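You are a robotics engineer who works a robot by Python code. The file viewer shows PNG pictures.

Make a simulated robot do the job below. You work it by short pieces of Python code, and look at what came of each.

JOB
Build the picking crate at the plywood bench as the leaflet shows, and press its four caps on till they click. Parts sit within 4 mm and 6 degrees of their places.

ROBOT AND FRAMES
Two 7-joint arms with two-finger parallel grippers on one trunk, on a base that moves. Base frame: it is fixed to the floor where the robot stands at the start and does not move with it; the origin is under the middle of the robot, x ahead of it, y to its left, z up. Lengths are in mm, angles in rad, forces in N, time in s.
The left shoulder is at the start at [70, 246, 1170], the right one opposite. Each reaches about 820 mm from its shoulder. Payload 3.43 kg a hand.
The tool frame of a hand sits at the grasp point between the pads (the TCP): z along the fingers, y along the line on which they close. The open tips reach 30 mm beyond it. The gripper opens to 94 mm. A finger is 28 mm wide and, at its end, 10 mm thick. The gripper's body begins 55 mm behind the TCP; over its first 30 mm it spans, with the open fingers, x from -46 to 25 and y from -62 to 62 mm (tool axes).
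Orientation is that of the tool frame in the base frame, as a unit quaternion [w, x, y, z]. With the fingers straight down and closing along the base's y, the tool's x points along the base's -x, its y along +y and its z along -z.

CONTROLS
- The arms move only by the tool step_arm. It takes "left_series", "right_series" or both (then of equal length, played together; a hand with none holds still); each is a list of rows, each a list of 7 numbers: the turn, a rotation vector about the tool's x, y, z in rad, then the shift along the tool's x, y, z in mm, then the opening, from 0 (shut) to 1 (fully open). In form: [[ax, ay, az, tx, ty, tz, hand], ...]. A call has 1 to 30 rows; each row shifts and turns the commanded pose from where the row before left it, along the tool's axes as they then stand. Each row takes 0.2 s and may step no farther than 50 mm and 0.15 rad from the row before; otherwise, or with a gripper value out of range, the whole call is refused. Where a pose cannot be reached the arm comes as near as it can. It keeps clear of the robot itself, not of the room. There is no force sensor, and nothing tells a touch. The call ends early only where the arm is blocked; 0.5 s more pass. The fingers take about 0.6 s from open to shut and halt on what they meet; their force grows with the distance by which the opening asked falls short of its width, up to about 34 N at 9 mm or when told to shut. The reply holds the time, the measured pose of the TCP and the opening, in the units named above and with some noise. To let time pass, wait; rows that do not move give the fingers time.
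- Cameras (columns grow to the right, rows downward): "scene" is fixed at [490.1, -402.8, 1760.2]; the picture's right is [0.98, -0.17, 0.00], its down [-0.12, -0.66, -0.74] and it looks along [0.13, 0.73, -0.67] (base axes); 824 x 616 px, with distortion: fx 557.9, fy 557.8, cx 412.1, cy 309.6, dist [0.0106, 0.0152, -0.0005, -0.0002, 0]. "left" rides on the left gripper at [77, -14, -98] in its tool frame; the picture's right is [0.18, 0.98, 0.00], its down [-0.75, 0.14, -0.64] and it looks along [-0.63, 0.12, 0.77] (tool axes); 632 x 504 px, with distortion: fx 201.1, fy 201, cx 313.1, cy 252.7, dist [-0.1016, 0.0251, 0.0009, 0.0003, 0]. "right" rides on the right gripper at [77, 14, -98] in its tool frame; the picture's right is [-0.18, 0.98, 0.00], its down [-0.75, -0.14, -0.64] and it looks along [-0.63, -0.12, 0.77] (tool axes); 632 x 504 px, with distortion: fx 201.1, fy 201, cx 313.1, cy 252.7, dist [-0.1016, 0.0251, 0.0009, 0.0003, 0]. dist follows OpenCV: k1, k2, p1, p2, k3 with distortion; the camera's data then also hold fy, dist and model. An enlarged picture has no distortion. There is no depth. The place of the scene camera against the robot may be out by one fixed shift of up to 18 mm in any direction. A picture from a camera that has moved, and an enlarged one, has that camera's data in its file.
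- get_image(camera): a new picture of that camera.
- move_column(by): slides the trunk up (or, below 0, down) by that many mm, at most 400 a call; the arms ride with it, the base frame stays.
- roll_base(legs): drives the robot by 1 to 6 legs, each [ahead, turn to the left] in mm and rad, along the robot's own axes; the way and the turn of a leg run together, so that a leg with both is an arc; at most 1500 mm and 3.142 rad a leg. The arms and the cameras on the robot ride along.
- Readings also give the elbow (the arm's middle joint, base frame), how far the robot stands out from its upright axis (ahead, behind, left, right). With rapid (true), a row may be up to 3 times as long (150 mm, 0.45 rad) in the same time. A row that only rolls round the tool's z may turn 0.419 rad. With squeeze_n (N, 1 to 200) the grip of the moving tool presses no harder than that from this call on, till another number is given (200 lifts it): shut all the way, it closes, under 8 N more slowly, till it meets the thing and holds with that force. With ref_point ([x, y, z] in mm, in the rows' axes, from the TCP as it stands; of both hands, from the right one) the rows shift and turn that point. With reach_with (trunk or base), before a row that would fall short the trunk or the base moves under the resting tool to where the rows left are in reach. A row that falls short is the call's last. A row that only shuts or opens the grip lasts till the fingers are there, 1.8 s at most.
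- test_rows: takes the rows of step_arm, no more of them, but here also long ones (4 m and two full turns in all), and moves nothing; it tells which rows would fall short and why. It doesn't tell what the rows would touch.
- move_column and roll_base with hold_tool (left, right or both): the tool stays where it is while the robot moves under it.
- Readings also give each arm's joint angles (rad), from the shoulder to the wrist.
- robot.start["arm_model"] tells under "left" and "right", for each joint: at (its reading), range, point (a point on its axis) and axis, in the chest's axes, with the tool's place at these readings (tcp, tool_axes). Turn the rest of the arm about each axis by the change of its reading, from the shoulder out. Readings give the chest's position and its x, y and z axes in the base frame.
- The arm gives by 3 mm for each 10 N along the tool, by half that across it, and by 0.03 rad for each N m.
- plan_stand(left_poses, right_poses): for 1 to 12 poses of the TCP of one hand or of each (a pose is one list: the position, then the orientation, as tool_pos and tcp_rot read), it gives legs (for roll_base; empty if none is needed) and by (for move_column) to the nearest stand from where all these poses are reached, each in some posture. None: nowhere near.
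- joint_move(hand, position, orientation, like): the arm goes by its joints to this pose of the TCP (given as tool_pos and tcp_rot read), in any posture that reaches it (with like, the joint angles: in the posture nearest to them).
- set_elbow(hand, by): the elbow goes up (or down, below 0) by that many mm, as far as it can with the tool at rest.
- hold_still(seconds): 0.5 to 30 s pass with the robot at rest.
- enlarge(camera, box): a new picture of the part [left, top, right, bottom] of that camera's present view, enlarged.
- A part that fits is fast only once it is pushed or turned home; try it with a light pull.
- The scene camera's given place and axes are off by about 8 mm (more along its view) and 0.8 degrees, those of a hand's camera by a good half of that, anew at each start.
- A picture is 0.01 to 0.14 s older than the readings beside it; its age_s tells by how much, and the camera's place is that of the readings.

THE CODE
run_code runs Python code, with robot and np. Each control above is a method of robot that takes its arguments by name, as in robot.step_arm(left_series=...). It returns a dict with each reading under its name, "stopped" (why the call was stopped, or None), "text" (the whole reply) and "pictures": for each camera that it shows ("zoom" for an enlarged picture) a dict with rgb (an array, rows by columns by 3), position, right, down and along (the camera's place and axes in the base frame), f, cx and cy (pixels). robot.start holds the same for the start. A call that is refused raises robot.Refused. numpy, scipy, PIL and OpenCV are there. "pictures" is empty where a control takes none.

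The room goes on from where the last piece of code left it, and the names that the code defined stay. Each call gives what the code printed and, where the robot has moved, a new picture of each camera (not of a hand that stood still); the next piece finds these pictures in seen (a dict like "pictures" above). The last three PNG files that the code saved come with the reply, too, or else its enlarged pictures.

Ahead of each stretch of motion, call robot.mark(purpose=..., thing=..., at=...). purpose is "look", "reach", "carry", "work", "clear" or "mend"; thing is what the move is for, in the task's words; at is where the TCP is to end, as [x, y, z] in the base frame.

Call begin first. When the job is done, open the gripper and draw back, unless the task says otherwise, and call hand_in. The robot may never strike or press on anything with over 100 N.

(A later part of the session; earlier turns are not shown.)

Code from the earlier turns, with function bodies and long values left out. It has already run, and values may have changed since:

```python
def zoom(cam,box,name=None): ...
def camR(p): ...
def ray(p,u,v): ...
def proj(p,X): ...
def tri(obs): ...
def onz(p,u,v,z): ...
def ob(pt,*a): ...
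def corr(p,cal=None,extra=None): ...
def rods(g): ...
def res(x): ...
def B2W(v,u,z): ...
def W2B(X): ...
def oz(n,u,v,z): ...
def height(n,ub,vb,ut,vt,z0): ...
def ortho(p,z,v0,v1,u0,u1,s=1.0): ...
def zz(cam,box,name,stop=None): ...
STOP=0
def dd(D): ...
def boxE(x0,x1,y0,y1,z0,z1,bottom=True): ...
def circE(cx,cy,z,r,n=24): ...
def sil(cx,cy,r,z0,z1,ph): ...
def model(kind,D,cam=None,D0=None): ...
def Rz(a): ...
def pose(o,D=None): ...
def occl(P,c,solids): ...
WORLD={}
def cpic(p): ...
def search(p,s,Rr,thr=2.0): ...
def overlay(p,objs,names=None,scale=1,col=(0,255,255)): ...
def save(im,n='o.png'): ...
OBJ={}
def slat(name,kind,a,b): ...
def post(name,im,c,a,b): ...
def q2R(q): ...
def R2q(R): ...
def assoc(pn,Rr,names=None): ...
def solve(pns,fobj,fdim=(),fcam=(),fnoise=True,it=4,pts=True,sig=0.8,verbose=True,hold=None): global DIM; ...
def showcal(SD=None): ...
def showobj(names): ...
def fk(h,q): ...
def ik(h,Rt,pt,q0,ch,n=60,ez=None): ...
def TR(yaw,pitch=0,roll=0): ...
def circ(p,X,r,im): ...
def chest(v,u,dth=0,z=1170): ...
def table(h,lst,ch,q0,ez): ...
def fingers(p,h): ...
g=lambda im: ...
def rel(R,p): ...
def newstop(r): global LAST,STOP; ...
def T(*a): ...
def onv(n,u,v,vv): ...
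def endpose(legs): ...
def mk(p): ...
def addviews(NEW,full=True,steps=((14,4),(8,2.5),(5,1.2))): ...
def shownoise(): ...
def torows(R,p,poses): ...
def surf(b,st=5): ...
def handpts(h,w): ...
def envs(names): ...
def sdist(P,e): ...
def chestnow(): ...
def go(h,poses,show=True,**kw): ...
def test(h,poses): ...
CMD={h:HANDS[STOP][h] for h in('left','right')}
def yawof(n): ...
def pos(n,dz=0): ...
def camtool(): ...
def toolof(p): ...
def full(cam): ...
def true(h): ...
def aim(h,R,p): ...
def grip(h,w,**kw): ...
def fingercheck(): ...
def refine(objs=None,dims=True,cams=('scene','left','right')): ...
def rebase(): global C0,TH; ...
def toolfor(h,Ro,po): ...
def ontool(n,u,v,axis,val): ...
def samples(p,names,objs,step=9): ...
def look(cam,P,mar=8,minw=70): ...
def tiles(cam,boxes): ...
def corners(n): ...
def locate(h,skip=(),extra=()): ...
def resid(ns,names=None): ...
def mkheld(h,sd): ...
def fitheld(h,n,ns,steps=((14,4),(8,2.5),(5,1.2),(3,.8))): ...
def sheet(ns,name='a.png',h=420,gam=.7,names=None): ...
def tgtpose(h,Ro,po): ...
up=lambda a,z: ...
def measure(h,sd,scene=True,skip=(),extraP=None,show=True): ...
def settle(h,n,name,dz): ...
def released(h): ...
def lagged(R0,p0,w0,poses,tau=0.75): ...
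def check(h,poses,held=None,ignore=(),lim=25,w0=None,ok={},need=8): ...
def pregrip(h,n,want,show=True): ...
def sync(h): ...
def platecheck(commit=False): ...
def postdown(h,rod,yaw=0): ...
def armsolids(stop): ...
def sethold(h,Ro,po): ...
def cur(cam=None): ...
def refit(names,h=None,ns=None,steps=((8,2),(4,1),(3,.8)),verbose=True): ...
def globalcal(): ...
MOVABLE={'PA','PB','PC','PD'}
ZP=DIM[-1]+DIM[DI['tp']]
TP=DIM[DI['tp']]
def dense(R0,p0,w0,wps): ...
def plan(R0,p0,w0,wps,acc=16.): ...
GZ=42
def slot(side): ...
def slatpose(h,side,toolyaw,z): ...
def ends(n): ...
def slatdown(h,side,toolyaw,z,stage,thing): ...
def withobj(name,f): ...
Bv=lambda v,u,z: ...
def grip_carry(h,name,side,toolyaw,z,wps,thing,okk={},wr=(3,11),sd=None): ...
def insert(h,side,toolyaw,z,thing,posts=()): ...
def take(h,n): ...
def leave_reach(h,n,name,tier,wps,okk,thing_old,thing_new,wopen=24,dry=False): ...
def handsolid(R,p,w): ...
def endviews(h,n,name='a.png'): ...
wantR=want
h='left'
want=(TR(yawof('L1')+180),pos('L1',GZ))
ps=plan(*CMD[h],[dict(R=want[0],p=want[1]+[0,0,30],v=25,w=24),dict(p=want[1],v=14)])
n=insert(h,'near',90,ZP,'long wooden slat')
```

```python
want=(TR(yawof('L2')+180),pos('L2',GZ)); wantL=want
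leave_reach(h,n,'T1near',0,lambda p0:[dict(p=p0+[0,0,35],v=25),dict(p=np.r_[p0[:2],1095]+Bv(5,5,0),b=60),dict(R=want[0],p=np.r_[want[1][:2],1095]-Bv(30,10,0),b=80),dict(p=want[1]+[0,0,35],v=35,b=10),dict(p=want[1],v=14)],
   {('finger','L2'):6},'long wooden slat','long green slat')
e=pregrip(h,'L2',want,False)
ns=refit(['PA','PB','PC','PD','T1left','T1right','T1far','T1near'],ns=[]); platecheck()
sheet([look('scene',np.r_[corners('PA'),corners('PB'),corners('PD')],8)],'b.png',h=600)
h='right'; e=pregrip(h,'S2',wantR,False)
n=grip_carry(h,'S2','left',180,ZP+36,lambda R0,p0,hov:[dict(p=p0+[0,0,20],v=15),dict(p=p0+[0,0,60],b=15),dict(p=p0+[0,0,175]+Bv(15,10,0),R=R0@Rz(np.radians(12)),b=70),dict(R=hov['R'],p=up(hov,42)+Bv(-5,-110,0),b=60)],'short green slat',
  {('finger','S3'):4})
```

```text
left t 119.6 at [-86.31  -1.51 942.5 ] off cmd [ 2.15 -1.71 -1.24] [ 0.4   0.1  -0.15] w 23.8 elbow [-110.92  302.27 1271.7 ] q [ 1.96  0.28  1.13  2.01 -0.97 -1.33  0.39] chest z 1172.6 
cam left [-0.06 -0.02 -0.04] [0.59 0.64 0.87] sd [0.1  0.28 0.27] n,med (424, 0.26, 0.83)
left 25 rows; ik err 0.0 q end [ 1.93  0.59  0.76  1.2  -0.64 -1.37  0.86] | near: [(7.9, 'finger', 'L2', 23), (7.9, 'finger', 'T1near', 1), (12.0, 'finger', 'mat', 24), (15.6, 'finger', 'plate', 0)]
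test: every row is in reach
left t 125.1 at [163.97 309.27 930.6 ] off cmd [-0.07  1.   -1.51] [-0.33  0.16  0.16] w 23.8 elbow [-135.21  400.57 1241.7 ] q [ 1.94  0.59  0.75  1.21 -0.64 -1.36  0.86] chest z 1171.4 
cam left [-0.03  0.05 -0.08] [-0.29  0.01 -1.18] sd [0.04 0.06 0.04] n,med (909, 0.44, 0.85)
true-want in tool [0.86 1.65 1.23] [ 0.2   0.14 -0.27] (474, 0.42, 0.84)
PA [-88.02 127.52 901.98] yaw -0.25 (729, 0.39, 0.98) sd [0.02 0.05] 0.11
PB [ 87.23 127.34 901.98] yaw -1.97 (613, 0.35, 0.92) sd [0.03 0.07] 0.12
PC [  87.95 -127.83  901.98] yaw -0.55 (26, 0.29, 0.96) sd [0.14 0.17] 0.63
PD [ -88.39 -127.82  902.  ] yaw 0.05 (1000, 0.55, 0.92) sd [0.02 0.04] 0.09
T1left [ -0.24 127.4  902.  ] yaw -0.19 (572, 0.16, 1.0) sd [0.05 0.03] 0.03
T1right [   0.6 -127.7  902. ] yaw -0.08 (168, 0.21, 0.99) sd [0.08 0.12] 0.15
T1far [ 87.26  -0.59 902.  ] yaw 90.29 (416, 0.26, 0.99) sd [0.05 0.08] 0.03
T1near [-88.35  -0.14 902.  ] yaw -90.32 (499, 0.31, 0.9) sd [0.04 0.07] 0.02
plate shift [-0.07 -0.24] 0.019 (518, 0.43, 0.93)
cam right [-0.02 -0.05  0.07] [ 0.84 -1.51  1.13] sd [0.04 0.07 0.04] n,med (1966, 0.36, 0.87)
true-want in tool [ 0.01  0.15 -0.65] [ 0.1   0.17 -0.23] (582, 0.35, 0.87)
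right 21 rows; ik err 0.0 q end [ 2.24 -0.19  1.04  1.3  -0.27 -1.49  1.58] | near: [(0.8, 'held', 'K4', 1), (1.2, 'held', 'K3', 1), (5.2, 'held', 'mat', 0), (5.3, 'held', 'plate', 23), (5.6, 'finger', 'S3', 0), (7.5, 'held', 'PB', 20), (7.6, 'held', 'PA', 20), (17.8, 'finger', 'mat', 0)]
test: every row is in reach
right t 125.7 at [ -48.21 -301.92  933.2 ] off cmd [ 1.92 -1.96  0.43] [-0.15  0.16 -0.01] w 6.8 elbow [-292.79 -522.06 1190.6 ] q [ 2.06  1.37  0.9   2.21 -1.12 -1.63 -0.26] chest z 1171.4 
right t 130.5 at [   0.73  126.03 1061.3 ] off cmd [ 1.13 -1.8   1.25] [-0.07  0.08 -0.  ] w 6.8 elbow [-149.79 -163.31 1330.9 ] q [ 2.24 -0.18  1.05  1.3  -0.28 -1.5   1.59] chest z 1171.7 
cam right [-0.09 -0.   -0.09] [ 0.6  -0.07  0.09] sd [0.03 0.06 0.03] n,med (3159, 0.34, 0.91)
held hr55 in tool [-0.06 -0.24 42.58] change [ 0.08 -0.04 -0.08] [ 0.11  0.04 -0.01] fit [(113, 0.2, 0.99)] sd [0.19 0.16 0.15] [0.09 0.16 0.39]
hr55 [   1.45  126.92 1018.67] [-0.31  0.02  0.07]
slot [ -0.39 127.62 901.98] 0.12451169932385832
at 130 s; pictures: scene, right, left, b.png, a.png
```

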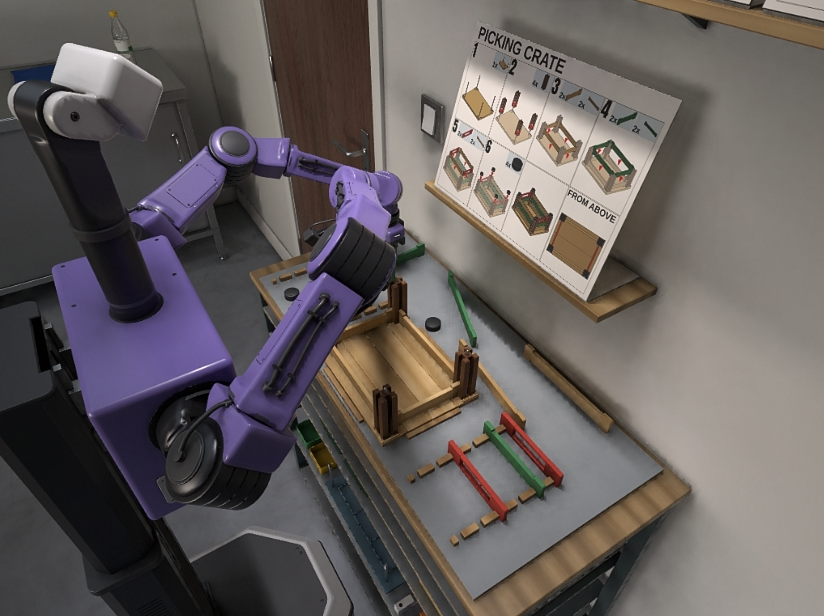

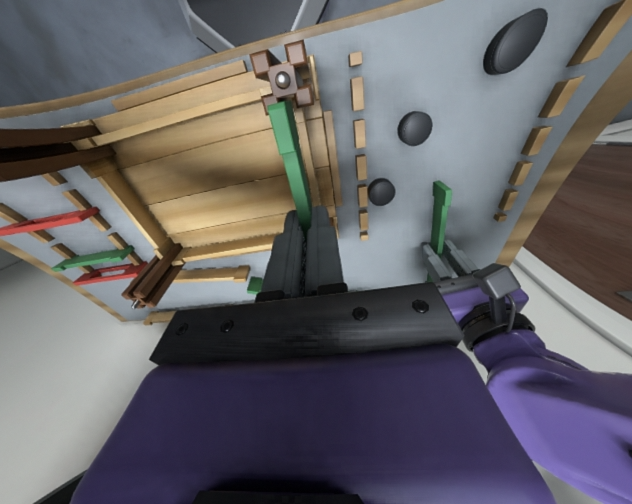

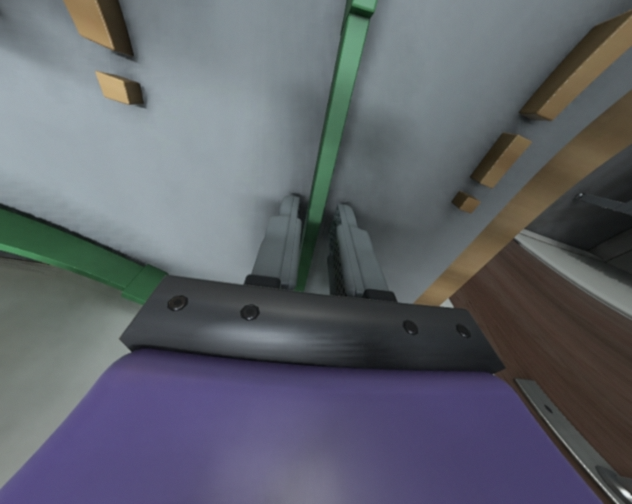

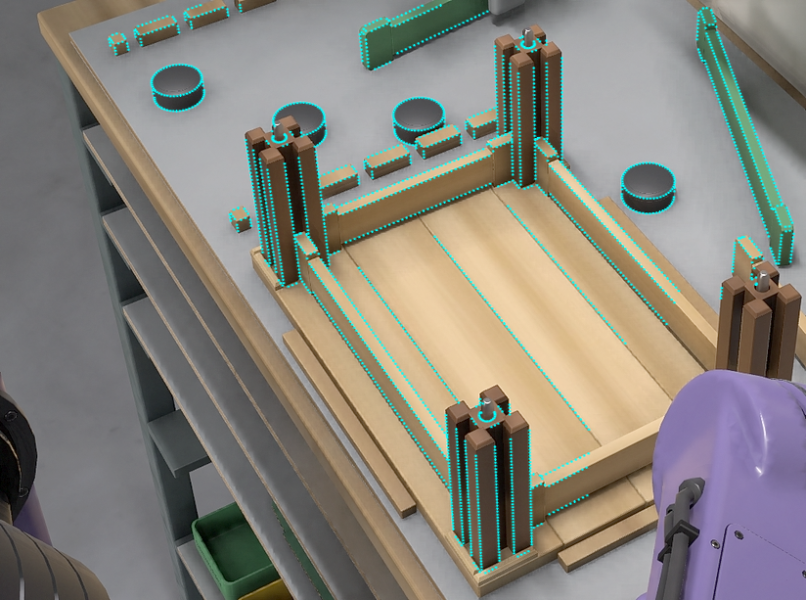

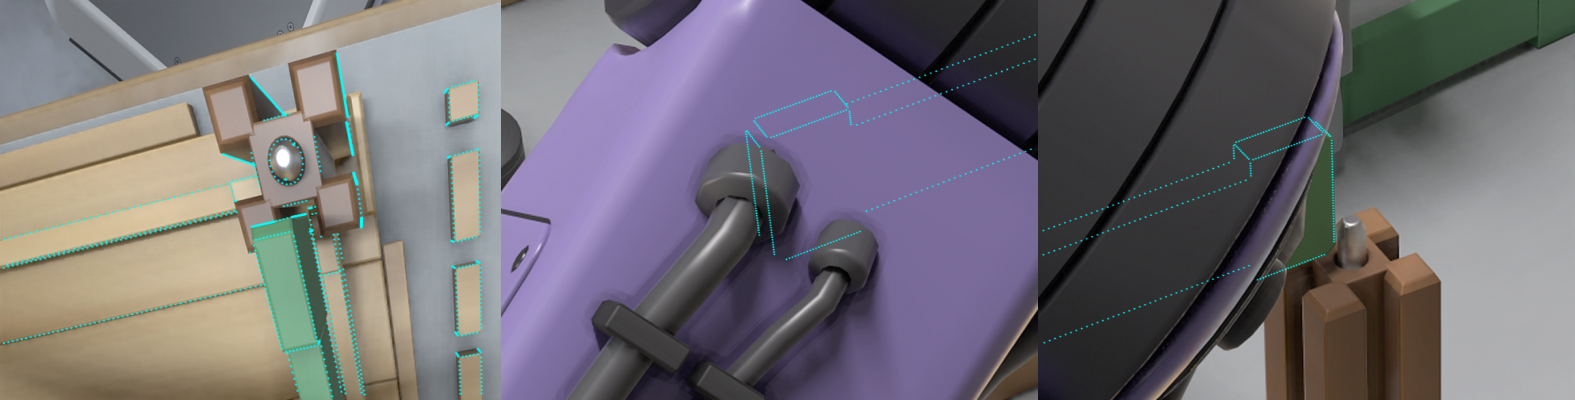

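```python
n=insert(h,'left',180,ZP+36,'short green slat')
```

```text
right 7 rows; ik err 0.0 q end [ 2.2  -0.19  1.02  1.32 -0.33 -1.42  1.58] | near: [(0.5, 'held', 'PB', 4), (0.7, 'held', 'PA', 9), (4.6, 'held', 'plate', 0)]
right t 132.3 at [   0.08  126.28 1034.  ] off cmd [ 0.43 -1.5   1.03] [ 0.23 -0.19 -0.1 ] w 6.8 elbow [-140.22 -160.31 1324.8 ] q [ 2.21 -0.19  1.02  1.33 -0.33 -1.41  1.57] chest z 1171.7 
cam right [-0.02 -0.03  0.03] [ 0.27 -0.09  0.27] sd [0.03 0.05 0.02] n,med (2957, 0.37, 0.91)
held hr56 in tool [ 0.01 -0.28 42.54] change [ 0.07 -0.04 -0.04] [-0.01  0.09  0.07] fit [(107, 0.24, 0.99)] sd [0.2  0.17 0.15] [0.1  0.15 0.39]
hr56 [  0.15 127.63 989.73] [ 0.09 -0.1  -0.03]
threaded: off [ 0.54  0.01 -0.67] slip deg 0.1104171528166039 slip mm [ 0.07 -0.04 -0.04]
right 5 rows; ik err 0.0 q end [ 2.13 -0.23  0.96  1.34 -0.42 -1.3   1.56] | near: [(0.0, 'held', 'T1left', 4), (0.2, 'held', 'PB', 0), (0.5, 'held', 'PA', 0), (5.3, 'held', 'plate', 7), (7.6, 'held', 'T1near', 4), (8.0, 'held', 'T1far', 4), (17.7, 'finger', 'T1left', 4)]
right t 133.8 at [ -1.85 126.83 980.8 ] off cmd [-1.5  -1.    0.56] [ 0.19  0.26 -0.06] w 6.8 elbow [-130.84 -153.16 1303.5 ] q [ 2.12 -0.22  0.96  1.34 -0.42 -1.29  1.56] chest z 1172.7 
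cam right [-0.01 -0.04 -0.  ] [-0.48 -0.73 -0.55] sd [0.02 0.03 0.02] n,med (2466, 0.49, 0.83)
held hr57 in tool [-0.   -0.26 42.61] change [-0.02  0.02  0.07] [-0.09 -0.02  0.  ] fit [(77, 0.18, 0.94)] sd [0.22 0.2  0.17] [0.13 0.17 0.4 ]
hr57 [ -0.79 127.71 938.26] [0.18 0.12 0.02]
target z 937.9964020038146
at 134 s; pictures: scene, right, a.png
```

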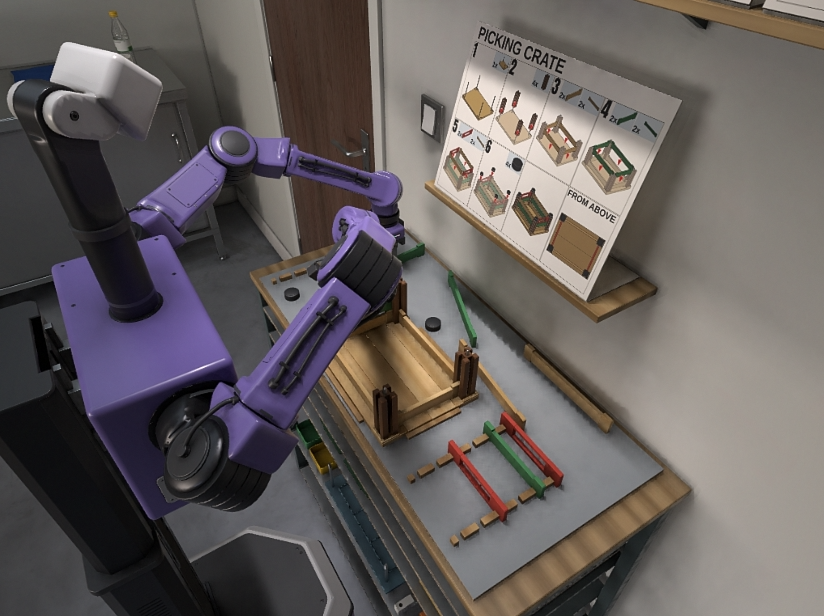

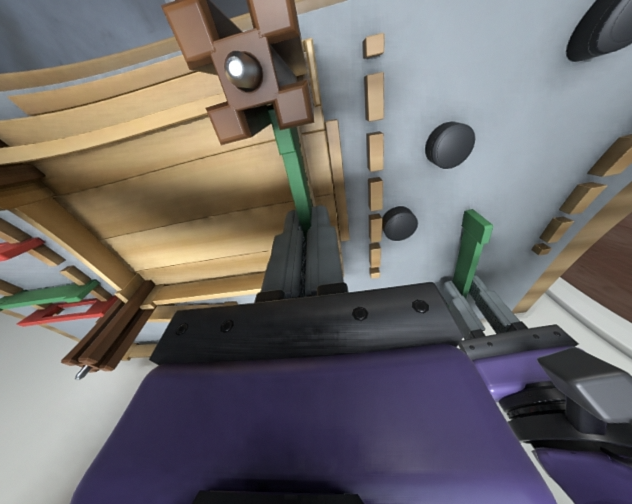

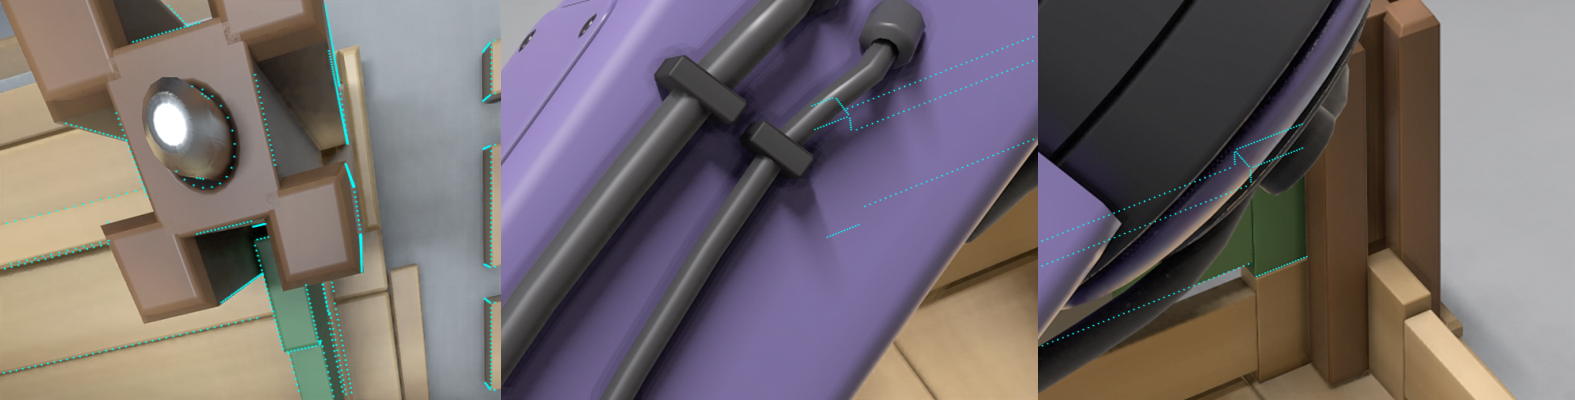

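```python
want=(TR(yawof('S5')+180),pos('S5',GZ))
leave_reach(h,n,'T2left',1,lambda p0:[dict(p=p0+[0,0,35],v=25),dict(p=np.r_[p0[:2],1090]+Bv(0,-10,0),b=55),dict(R=want[0],p=np.r_[want[1][:2],1095],b=80),dict(p=want[1]+[0,0,30],v=35),dict(p=want[1],v=14)],
   {('finger','S5'):6,('finger','S6'):3.5},'short green slat','short green slat')
e=pregrip(h,'S5',want,False); assert abs(e[1])<2 and abs(e[2])<3
ns=refit(['PA','PB','PD','T2left'],ns=[])
n=grip_carry(h,'S5','right',180,ZP+36,lambda R0,p0,hov:[dict(p=p0+[0,0,20],v=15),dict(p=p0+[0,0,60],b=15),dict(p=p0+[0,0,165]+Bv(-20,15,0),R=R0@Rz(np.radians(25)),b=60),dict(R=hov['R'],p=up(hov,42)+Bv(5,-45,0),b=40)],'short green slat',
  {('finger','S6'):4})
```

```text
right t 134.3 at [ -1.28 128.   979.7 ] off cmd [-0.93  0.17 -0.54] [ 0.08  0.28 -0.06] w 24.1 elbow [-129.66 -150.18 1307.2 ] q [ 2.12 -0.22  0.96  1.34 -0.42 -1.29  1.56] chest z 1172.6 
cam right [-0.02  0.05 -0.  ] [ 0.47 -0.14 -0.31] sd [0.02 0.03 0.02] n,med (2563, 0.47, 0.87)
right 22 rows; ik err 0.0 q end [ 1.79  1.04  1.16  1.73 -1.02 -1.59 -0.44] | near: [(5.0, 'finger', 'S6', 24), (7.6, 'finger', 'T2left', 1), (8.0, 'finger', 'S5', 20), (12.0, 'finger', 'mat', 21), (23.2, 'finger', 'T1left', 0)]
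test: every row is in reach
right t 139.2 at [  70.18 -299.98  933.5 ] off cmd [ 0.21 -0.01  1.39] [ 0.03 -0.25  0.05] w 24.1 elbow [-204.33 -476.15 1200.2 ] q [ 1.81  1.04  1.14  1.73 -1.01 -1.59 -0.44] chest z 1170.1 
cam right [-0.06  0.09 -0.  ] [1.5  0.48 0.15] sd [0.03 0.04 0.02] n,med (2130, 0.41, 0.85)
true-want in tool [-1.1   0.39 -0.47] [ 0.23 -0.1  -0.13] (567, 0.29, 0.86)
PA [-87.9  127.65 901.98] yaw 0.31 (586, 0.5, 0.98) sd [0.02 0.05] 0.12
PB [ 87.26 127.54 901.98] yaw -2.56 (472, 0.43, 0.91) sd [0.03 0.07] 0.13
PD [ -88.37 -127.85  902.  ] yaw 0.03 (406, 0.54, 0.93) sd [0.03 0.06] 0.14
T2left [ -0.45 128.09 938.  ] yaw 0.06 (487, 0.16, 0.99) sd [0.05 0.03] 0.04
right 19 rows; ik err 0.0 q end [ 2.34  0.65  0.96  1.95 -0.6  -1.54  1.5 ] | near: [(1.0, 'held', 'K3', 0), (1.1, 'held', 'K4', 1), (4.8, 'held', 'mat', 0), (5.5, 'finger', 'S6', 0), (5.5, 'held', 'plate', 21), (7.8, 'held', 'PC', 18), (7.8, 'held', 'PD', 18), (17.2, 'finger', 'mat', 0)]
test: every row is in reach
right t 139.8 at [  70.18 -299.98  933.4 ] off cmd [ 0.61 -1.11  0.81] [-0.07 -0.02 -0.08] w 6.9 elbow [-204.33 -476.15 1200.2 ] q [ 1.81  1.04  1.14  1.73 -1.01 -1.59 -0.44] chest z 1170.1 
right t 144.3 at [   1.96 -128.63 1061.2 ] off cmd [ 1.08 -1.06  1.33] [ 0.23  0.06 -0.04] w 6.9 elbow [-184.18 -399.81 1321.6 ] q [ 2.31  0.67  0.98  1.95 -0.61 -1.55  1.51] chest z 1171.2 
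cam right [-0.07 -0.16 -0.06] [0.21 0.59 0.16] sd [0.04 0.06 0.03] n,med (2996, 0.31, 0.94)
held hr61 in tool [ 1.28 -0.22 42.32] change [ 0.11 -0.02 -0.16] [-0.05  0.07  0.01] fit [(106, 0.29, 0.95)] sd [0.2  0.17 0.15] [0.1  0.16 0.39]
hr61 [   1.2  -128.74 1017.95] [ 0.21  0.13 -0.04]
slot [  -0.21 -127.77  901.99] 0.051860566907744786
at 144 s; pictures: scene, right, a.png
```

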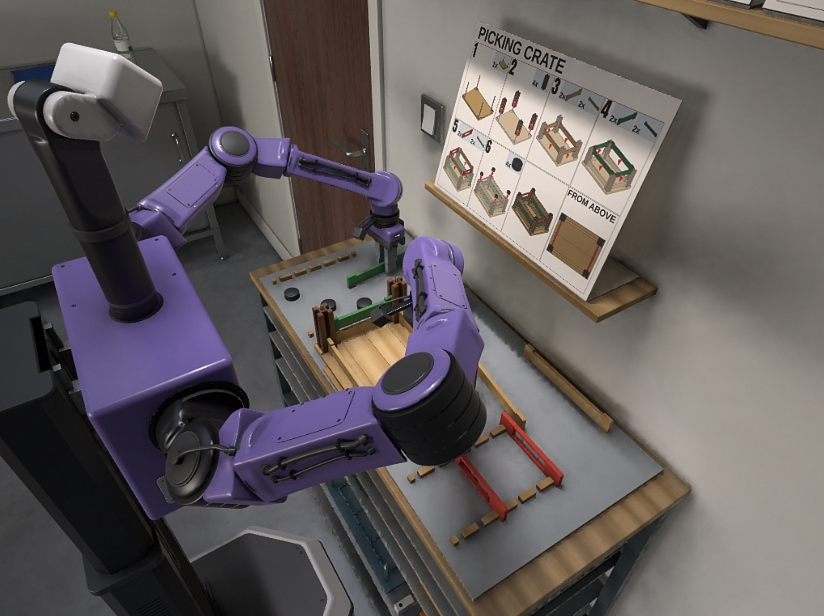

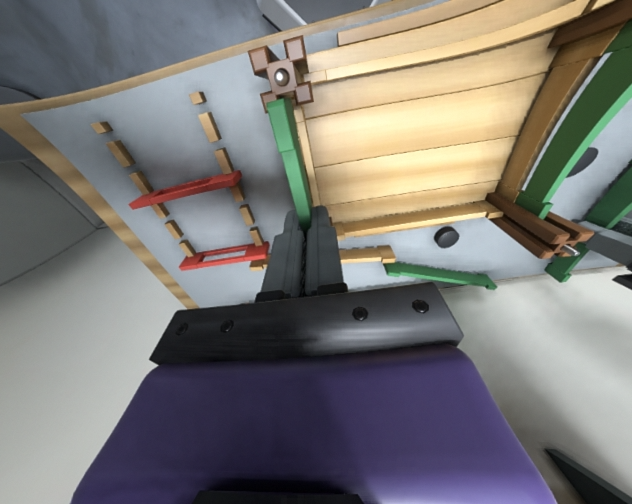

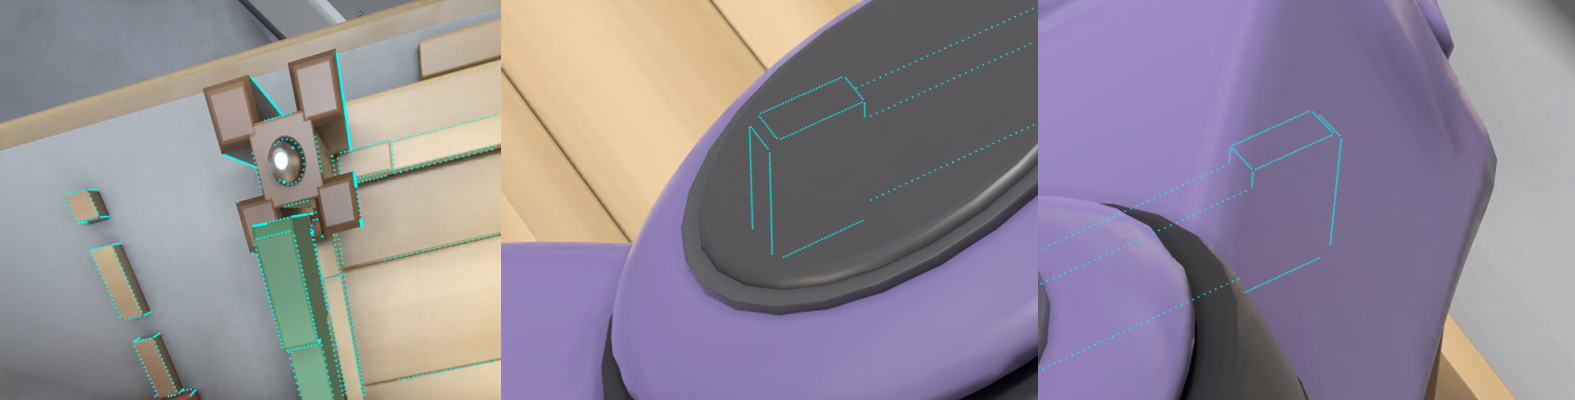

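```python
n=insert(h,'right',180,ZP+36,'short green slat')
```

```text
right 7 rows; ik err 0.0 q end [ 2.26  0.65  0.96  1.97 -0.69 -1.49  1.51] | near: [(0.7, 'held', 'PC', 9), (0.7, 'held', 'PD', 9), (4.8, 'held', 'plate', 0)]
right t 146.2 at [   0.82 -127.43 1032.  ] off cmd [-0.12  0.08 -0.72] [-0.08  0.08  0.06] w 6.9 elbow [-175.66 -399.2  1319.7 ] q [ 2.27  0.65  0.95  1.97 -0.68 -1.48  1.51] chest z 1171.2 
cam right [-0.12 -0.   -0.02] [ 0.37 -0.5   0.35] sd [0.03 0.05 0.02] n,med (2822, 0.34, 0.94)
held hr62 in tool [ 1.29 -0.29 42.23] change [ 0.01 -0.07 -0.08] [0.07 0.01 0.05] fit [(103, 0.23, 0.95)] sd [0.2  0.18 0.16] [0.11 0.16 0.39]
hr62 [  -0.25 -128.39  989.74] [-0.37  0.06 -0.07]
threaded: off [-0.04 -0.61 -0.66] slip deg 0.08532706765688734 slip mm [ 0.01 -0.07 -0.08]
right 5 rows; ik err 0.0 q end [ 2.17  0.63  0.91  1.98 -0.83 -1.36  1.51] | near: [(0.0, 'held', 'PC', 0), (0.0, 'held', 'T1right', 4), (0.3, 'held', 'PD', 0), (5.4, 'held', 'plate', 0), (7.8, 'held', 'T1far', 4), (8.6, 'held', 'T1near', 4), (17.4, 'finger', 'T1right', 4)]
right t 147.6 at [   0.49 -127.73  980.8 ] off cmd [-0.45 -0.24  0.87] [ 0.17 -0.08 -0.23] w 6.9 elbow [-159.35 -396.83 1295.6 ] q [ 2.17  0.64  0.91  1.99 -0.83 -1.36  1.51] chest z 1171.3 
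cam right [-0.06 -0.01 -0.04] [ 0.4  -1.41  0.38] sd [0.02 0.03 0.02] n,med (2566, 0.36, 0.94)
held hr63 in tool [ 1.29 -0.26 42.28] change [-0.    0.03  0.05] [-0.03  0.   -0.02] fit [(73, 0.16, 0.92)] sd [0.23 0.21 0.17] [0.14 0.17 0.4 ]
hr63 [  -0.57 -127.33  938.32] [ 0.05 -0.04 -0.1 ]
target z 937.9964020038146
at 148 s; pictures: scene, right, a.png
```

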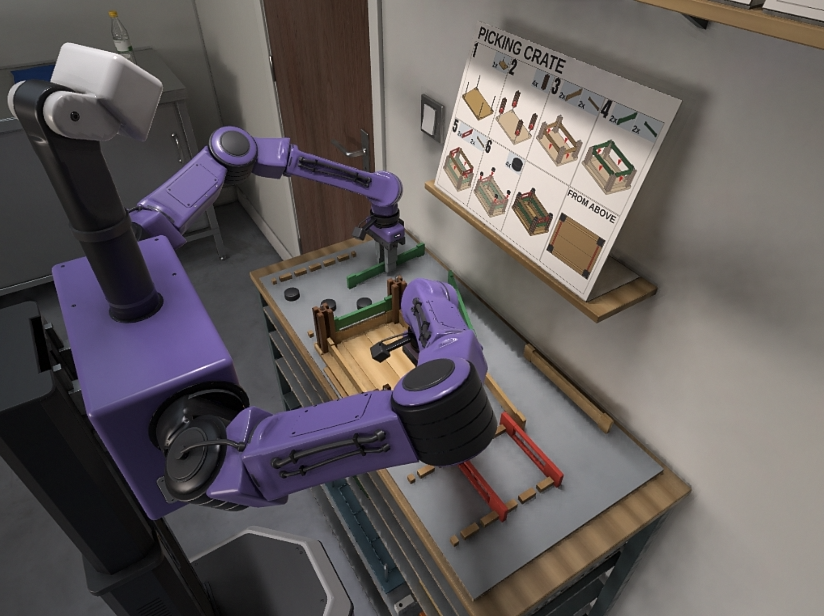

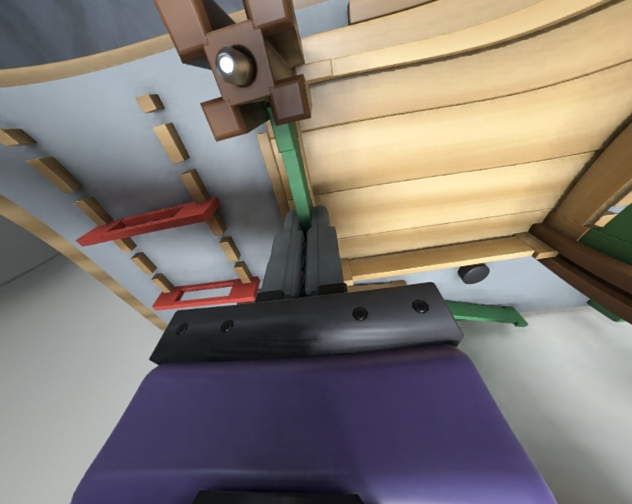

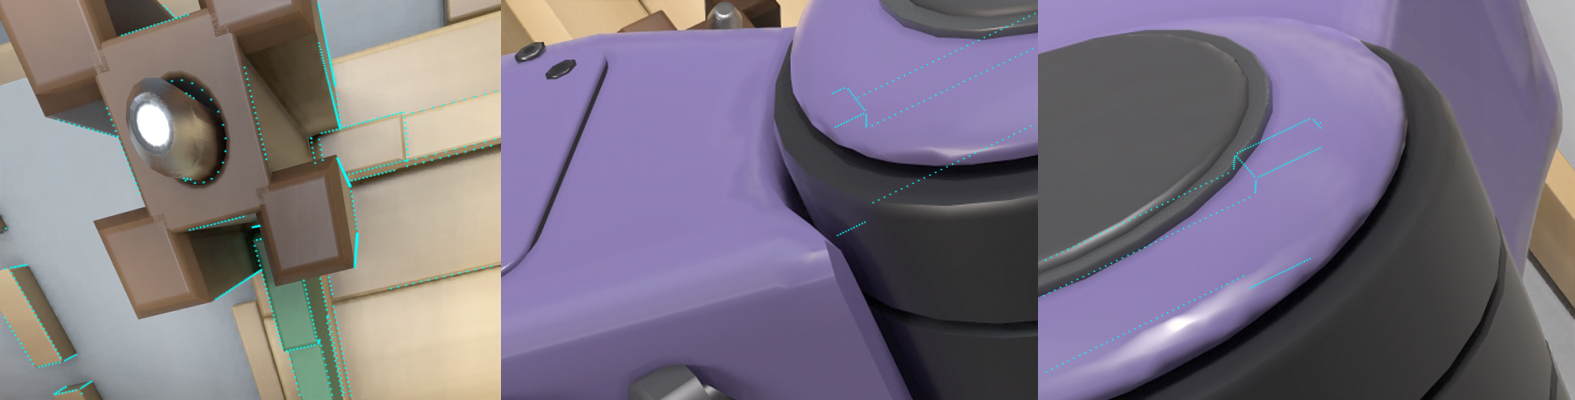

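```python
want=(TR(yawof('S6')+180),pos('S6',44)); wantR=want
leave_reach(h,n,'T2right',1,lambda p0:[dict(p=p0+[0,0,30],v=25),dict(p=np.r_[p0[:2],1065]+Bv(0,-25,0),b=40),dict(R=TR(235),p=B2W(60,-265,1055),b=60),dict(R=want[0],p=want[1]+[0,0,45]-Bv(2,0,0),v=35,b=25),dict(p=want[1]+[0,0,18],v=20),dict(p=want[1],v=14)],
   {('finger','S6'):6,('finger','L4'):4,('wrist','shelf'):8},'short green slat','red slat')
e=pregrip(h,'S6',want,False)
ns=refit(['PA','PB','PC','PD','T2left','T2right'],ns=[])
h='left'; e=pregrip(h,'L2',wantL,False)
n=grip_carry(h,'L2','near',90,ZP+36,lambda R0,p0,hov:[dict(p=p0+[0,0,15],v=20),dict(p=p0+[0,0,60]+Bv(-10,0,0),b=30),dict(p=p0+[0,0,170]+Bv(-80,0,0),R=R0@Rz(np.radians(15)),b=70),dict(R=hov['R'],p=up(hov,42)+Bv(20,70,0),b=60)],'long green slat')
```

```text
right t 148.2 at [   0.71 -127.71  980.4 ] off cmd [-0.23 -0.22  0.47] [-0.02  0.19 -0.23] w 23.8 elbow [-161.9  -395.39 1295.4 ] q [ 2.17  0.64  0.91  1.99 -0.83 -1.36  1.51] chest z 1171.2 
cam right [-0.04 -0.02 -0.05] [ 0.47 -1.42  0.48] sd [0.02 0.03 0.02] n,med (2624, 0.37, 0.94)
right 19 rows; ik err 0.0 q end [ 1.76  0.92  1.18  1.54 -0.97 -1.6  -0.51] | near: [(7.2, 'finger', 'S6', 17), (7.7, 'finger', 'T2right', 0), (14.0, 'finger', 'mat', 18), (20.8, 'wrist', 'shelf', 15), (24.0, 'finger', 'T1right', 0)]
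test: every row is in reach
right t 152.6 at [ 110.76 -301.49  935.2 ] off cmd [ 0.83 -1.53  1.09] [-0.09 -0.06  0.43] w 23.8 elbow [-178.99 -454.44 1198.9 ] q [ 1.75  0.93  1.19  1.54 -0.98 -1.6  -0.52] chest z 1172.2 
cam right [-0.18  0.02 -0.16] [ 1.5  -1.55  1.18] sd [0.03 0.05 0.02] n,med (1862, 0.42, 0.89)
true-want in tool [-0.87  0.5  -0.73] [ 0.25 -0.21 -0.39] (592, 0.25, 0.91)
PA [-87.9  127.65 901.98] yaw 0.31 (585, 0.49, 0.98) sd [0.02 0.05] 0.12
PB [ 87.26 127.54 901.98] yaw -2.53 (472, 0.39, 0.9) sd [0.03 0.07] 0.13
PC [  87.7  -128.    901.98] yaw -0.24 (546, 0.51, 0.84) sd [0.03 0.06] 0.13
PD [ -88.36 -127.91  902.  ] yaw 0.40 (390, 0.45, 0.86) sd [0.02 0.04] 0.12
T2left [ -0.45 128.09 938.  ] yaw 0.06 (490, 0.17, 0.99) sd [0.05 0.03] 0.04
T2right [  -0.28 -127.16  938.  ] yaw -0.10 (512, 0.27, 0.99) sd [0.05 0.03] 0.03
cam left [-0.04  0.04 -0.07] [-0.24 -0.1  -1.  ] sd [0.04 0.06 0.04] n,med (904, 0.42, 0.85)
true-want in tool [0.95 1.9  1.37] [ 0.19  0.09 -0.24] (469, 0.38, 0.83)
left 21 rows; ik err 0.0 q end [ 2.22  0.33  1.24  2.   -0.6  -1.5   0.33] | near: [(5.1, 'held', 'mat', 0), (5.5, 'held', 'plate', 21), (7.6, 'held', 'PA', 20), (7.6, 'held', 'PD', 20), (15.6, 'finger', 'mat', 0)]
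test: every row is in reach
left t 153.3 at [164.14 309.42 930.5 ] off cmd [ 1.27 -0.63 -0.24] [-0.14 -0.02 -0.07] w 7.0 elbow [-134.75  400.39 1240.2 ] q [ 1.93  0.59  0.75  1.2  -0.64 -1.36  0.86] chest z 1172.2 
left t 158.1 at [ -87.55    1.88 1058.6 ] off cmd [0.39 1.05 0.57] [-0.02 -0.09 -0.05] w 7.0 elbow [-144.46  319.17 1335.6 ] q [ 2.21  0.34  1.24  2.   -0.6  -1.51  0.33] chest z 1171.8 
cam left [-0.16 -0.16  0.1 ] [ 0.56  0.17 -0.5 ] sd [0.07 0.1  0.06] n,med (2057, 0.28, 0.88)
held hl67 in tool [-0.78 -0.09 40.65] change [0.24 0.11 0.02] [ 0.05 -0.01  0.08] fit [(64, 0.16, 0.97)] sd [0.24 0.25 0.14] [0.21 0.17 0.47]
hl67 [ -88.99    1.72 1018.03] [  0.17  -0.11 -90.36]
held hl67 in tool [-0.71  0.2  40.83] change [0.07 0.29 0.18] [ 0.07  0.31 -0.24] fit [(63, 0.28, 0.98), (140, 0.22, 0.9)] sd [0.13 0.16 0.03] [0.08 0.14 0.34]
hl67 [ -88.69    1.79 1017.85] [  0.1    0.2  -90.12]
slot [-88.14  -0.13 901.99] 89.84560629031238
at 158 s; pictures: scene, right, left, a.png
```

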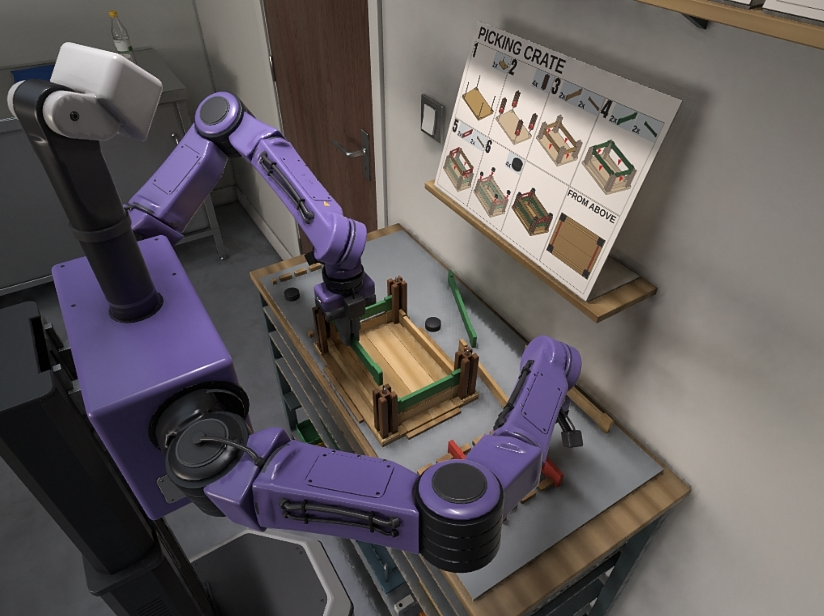

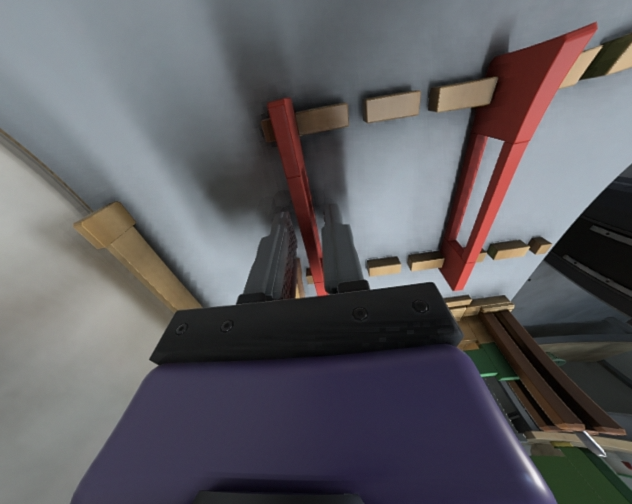

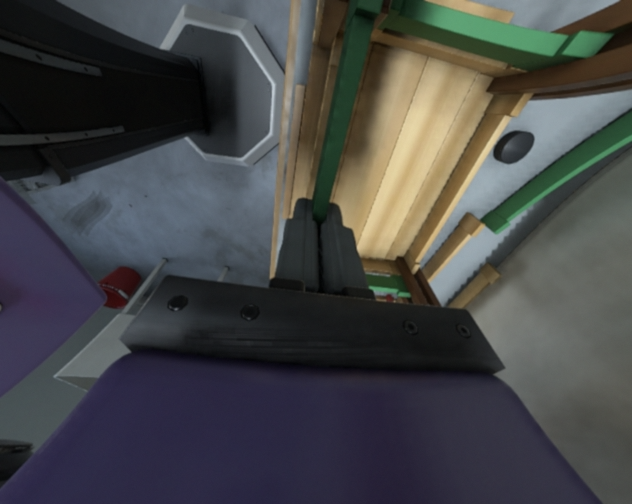

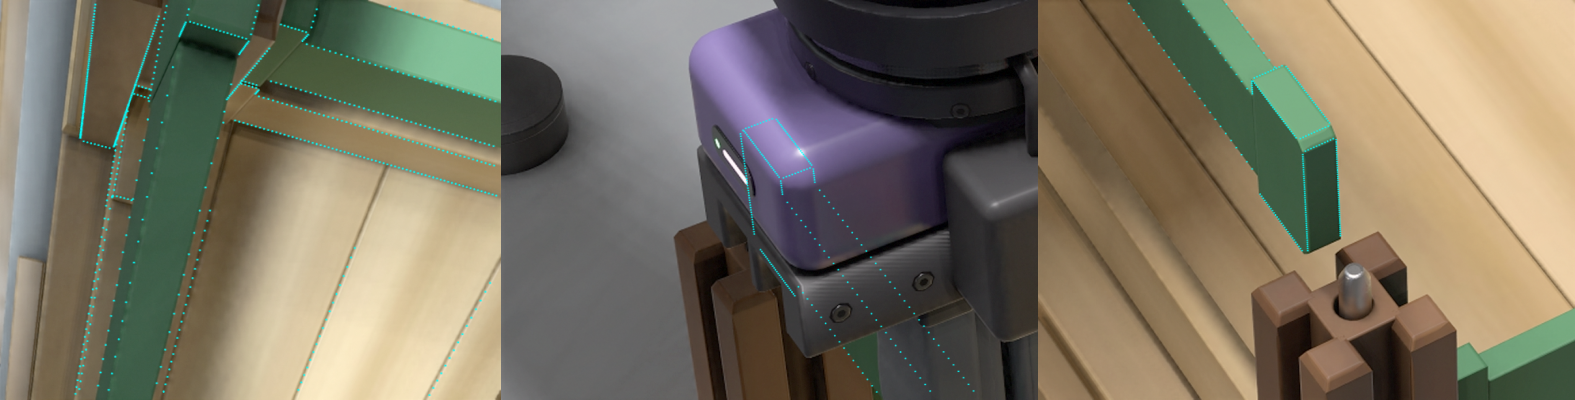

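```python
n=insert(h,'near',90,ZP+36,'long green slat')
```

```text
left 7 rows; ik err 0.0 q end [ 2.17  0.32  1.21  2.02 -0.68 -1.44  0.34] | near: [(0.7, 'held', 'PA', 9), (0.7, 'held', 'PD', 9), (4.4, 'held', 'plate', 0), (19.2, 'held', 'T2right', 6), (19.3, 'held', 'T2left', 6)]
left t 160.1 at [ -87.03   -1.44 1031.4 ] off cmd [ 1.38 -2.18  0.18] [-0.07  0.34  0.1 ] w 7.0 elbow [-140.64  317.13 1319.1 ] q [ 2.16  0.32  1.22  2.01 -0.68 -1.45  0.34] chest z 1171.4 
cam left [-0.22  0.04 -0.01] [1.35 0.37 0.56] sd [0.07 0.12 0.06] n,med (1738, 0.33, 0.88)
held hl68 in tool [-0.67 -0.1  40.88] change [ 0.05 -0.3   0.05] [-0.   -0.    0.19] fit [(66, 0.2, 1.0)] sd [0.24 0.24 0.14] [0.21 0.17 0.47]
hl68 [-88.2   -0.78 990.4 ] [ -0.15  -0.21 -90.31]
held hl68 in tool [-0.69  0.2  40.84] change [-0.02  0.3  -0.04] [-0.01  0.06 -0.21] fit [(64, 0.32, 0.98), (115, 0.25, 0.98)] sd [0.13 0.18 0.03] [0.1  0.14 0.35]
hl68 [-87.9   -0.8  990.44] [ -0.15  -0.15 -90.1 ]
threaded: off [ 0.23 -0.67  0.05] slip deg 0.05853534859749633 slip mm [0.03 0.   0.01]
left 5 rows; ik err 0.0 q end [ 2.07  0.29  1.15  2.03 -0.85 -1.34  0.35] | near: [(0.0, 'held', 'T1near', 4), (0.3, 'held', 'PD', 0), (0.5, 'held', 'PA', 0), (4.9, 'held', 'plate', 0), (6.4, 'held', 'T2right', 2), (6.9, 'held', 'T2left', 2), (7.9, 'held', 'T1left', 4), (8.7, 'held', 'T1right', 7), (15.9, 'finger', 'T1near', 4)]
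left t 161.5 at [-88.17  -0.24 977.6 ] off cmd [ 0.24 -0.99 -0.93] [0.31 0.27 0.22] w 7.0 elbow [-121.74  309.45 1296.4 ] q [ 2.07  0.29  1.15  2.02 -0.84 -1.35  0.35] chest z 1171.7 
cam left [-0.19 -0.26  0.25] [ 0.76  0.02 -0.12] sd [0.07 0.13 0.08] n,med (1063, 0.67, 0.74)
held hl69 in tool [-0.62 -0.16 40.9 ] change [ 0.07 -0.37  0.06] [ 0.01 -0.02  0.28] fit [(66, 0.23, 0.83)] sd [0.24 0.26 0.14] [0.22 0.17 0.47]
hl69 [-88.56   1.81 938.31] [ -0.24   0.01 -90.61]
held hl69 in tool [-0.71  0.42 40.68] change [-0.09  0.58 -0.22] [-0.12 -0.07 -0.36] fit [(64, 0.62, 0.8), (73, 0.22, 1.0)] sd [0.23 0.22 0.08] [0.12 0.18 0.44]
hl69 [-87.98   1.71 938.54] [ -0.13  -0.06 -90.25]
target z 937.9964020038146
at 162 s; pictures: scene, left, a.png
```

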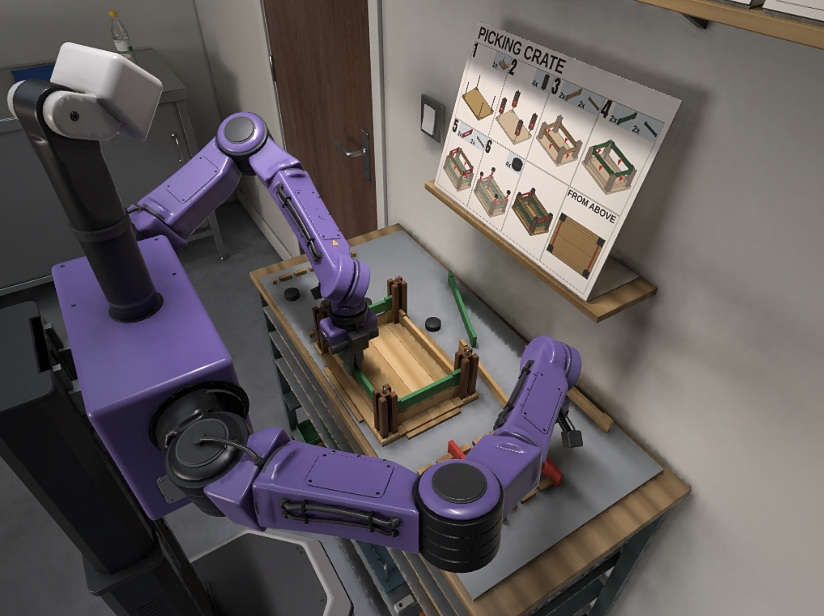

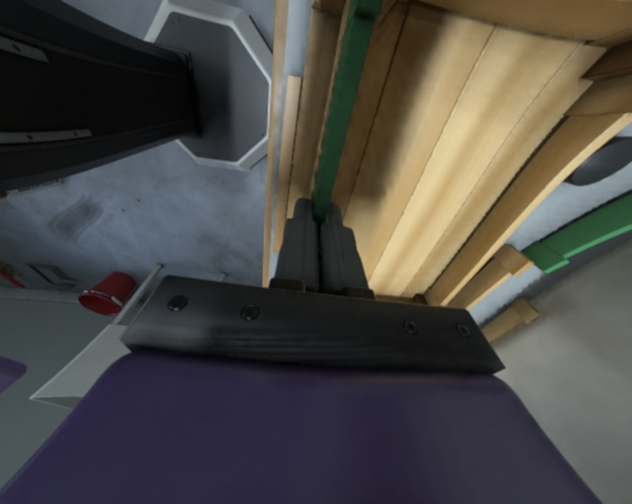

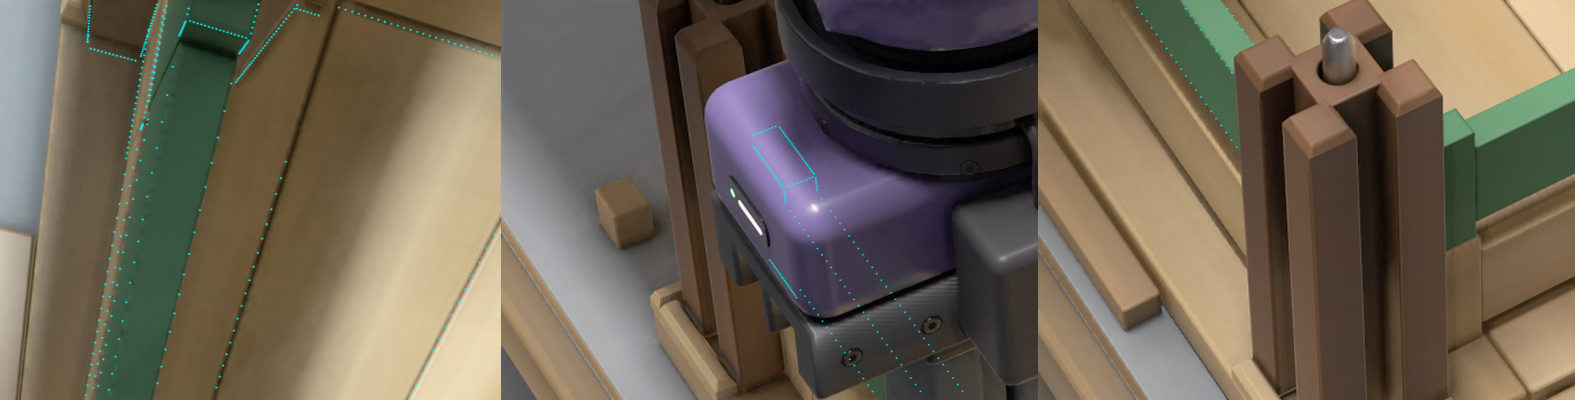

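```python
settle(h,n,'T2near',TP+36); MOVABLE.add('T2near')
robot.mark(purpose='clear',thing='long green slat',at=(CMD[h][1]+[0,0,60]).tolist())
grip(h,24); released(h); locate(h,skip=['T2near']); sync(h)
def clear(h,R,p,w,ignore=(),lim=30,held=None):
    E=envs([k for k in WORLD[STOP] if k not in ignore and not k.startswith('h')]); out=[]
    parts={k:(v@R.T+p,r) for k,(v,r) in handpts(h,w).items()}
    for k,(P,r) in parts.items():
        for nm,e in E.items():
            d=sdist(P,e)-r
            if d<lim: out.append((round(float(d),1),k,nm))
    return sorted(out)
def leangrasp(name,toolyaw,roll,off,gz=44,shift=4):
    R=TR(toolyaw,0,roll); R0=TR(toolyaw); c=pos(name); near=-np.sign((R[:,2]*[1,1,0])@R0[:,1])*R0[:,1]   # horizontal, toward the side the hand leans to
    piv=c+near*4; Rs=R@R0.T; cb=piv+Rs@(c-piv); cb=cb-near*shift
    return (R,cb-R[:,2]*gz+R[:,0]*off),(Rs@pose(OBJ[name])[0],cb)
showobj(['L3'])
for roll in(-18,-22,-26):
  for off in(0,-30):
    G_,_=leangrasp('L3',yawof('L3'),roll,off); R,p=G_
    print(roll,off,'G',clear(h,R,p,32),'\n      W1',clear(h,R,p-R[:,2]*20,32))
```

```text
left t 162.1 at [-87.97  -0.54 977.5 ] off cmd [ 0.45 -1.29 -1.03] [0.31 0.27 0.22] w 23.7 elbow [-121.74  309.45 1296.4 ] q [ 2.07  0.29  1.15  2.02 -0.84 -1.35  0.35] chest z 1171.6 
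cam left [-0.18 -0.25  0.24] [ 0.83  0.1  -0.07] sd [0.06 0.13 0.08] n,med (1165, 0.74, 0.68)
L3 [229.78  79.44 890.11] [ 0.    0.   68.41]
-18 0 G [(6.2, 'finger', 'mat'), (6.8, 'finger', 'L3'), (13.5, 'wrist', 'shelf'), (18.6, 'finger', 'C4'), (29.5, 'body', 'PB')] 
      W1 [(0.3, 'wrist', 'shelf'), (9.2, 'finger', 'L3'), (25.2, 'finger', 'mat'), (26.4, 'finger', 'C4'), (29.3, 'body', 'PB')]
-18 -30 G [(6.2, 'finger', 'mat'), (6.8, 'finger', 'L3'), (18.2, 'finger', 'C4'), (20.7, 'wrist', 'shelf'), (29.3, 'body', 'PB')] 
      W1 [(6.0, 'wrist', 'shelf'), (9.2, 'finger', 'L3'), (25.2, 'finger', 'mat'), (26.1, 'finger', 'C4'), (29.4, 'body', 'PB')]
-22 0 G [(4.4, 'finger', 'mat'), (4.9, 'finger', 'L3'), (16.1, 'finger', 'C4'), (19.2, 'body', 'PB'), (25.1, 'wrist', 'shelf'), (28.1, 'body', 'plate')] 
      W1 [(8.7, 'finger', 'L3'), (13.3, 'wrist', 'shelf'), (18.8, 'body', 'PB'), (22.9, 'finger', 'mat'), (23.9, 'finger', 'C4'), (28.0, 'body', 'plate')]
-22 -30 G [(4.4, 'finger', 'mat'), (4.9, 'finger', 'L3'), (15.6, 'finger', 'C4'), (18.8, 'body', 'PB'), (27.9, 'body', 'plate')] 
      W1 [(8.7, 'finger', 'L3'), (18.4, 'body', 'PB'), (19.7, 'wrist', 'shelf'), (22.9, 'finger', 'mat'), (23.6, 'finger', 'C4'), (27.7, 'body', 'plate')]
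-26 0 G [(2.5, 'finger', 'mat'), (3.5, 'finger', 'L3'), (8.2, 'body', 'PB'), (13.8, 'finger', 'C4'), (15.8, 'body', 'plate')] 
      W1 [(8.6, 'body', 'PB'), (8.8, 'finger', 'L3'), (15.7, 'body', 'plate'), (20.5, 'finger', 'mat'), (21.5, 'finger', 'C4'), (27.7, 'wrist', 'shelf')]
-26 -30 G [(2.5, 'finger', 'mat'), (3.5, 'finger', 'L3'), (7.3, 'body', 'PB'), (13.2, 'finger', 'C4'), (15.4, 'body', 'plate')] 
      W1 [(7.8, 'body', 'PB'), (8.8, 'finger', 'L3'), (15.3, 'body', 'plate'), (20.5, 'finger', 'mat'), (21.1, 'finger', 'C4')]
at 162 s; pictures: scene, left, 1348_zoom.png, 1349_zoom.png, 1350_zoom.png
```

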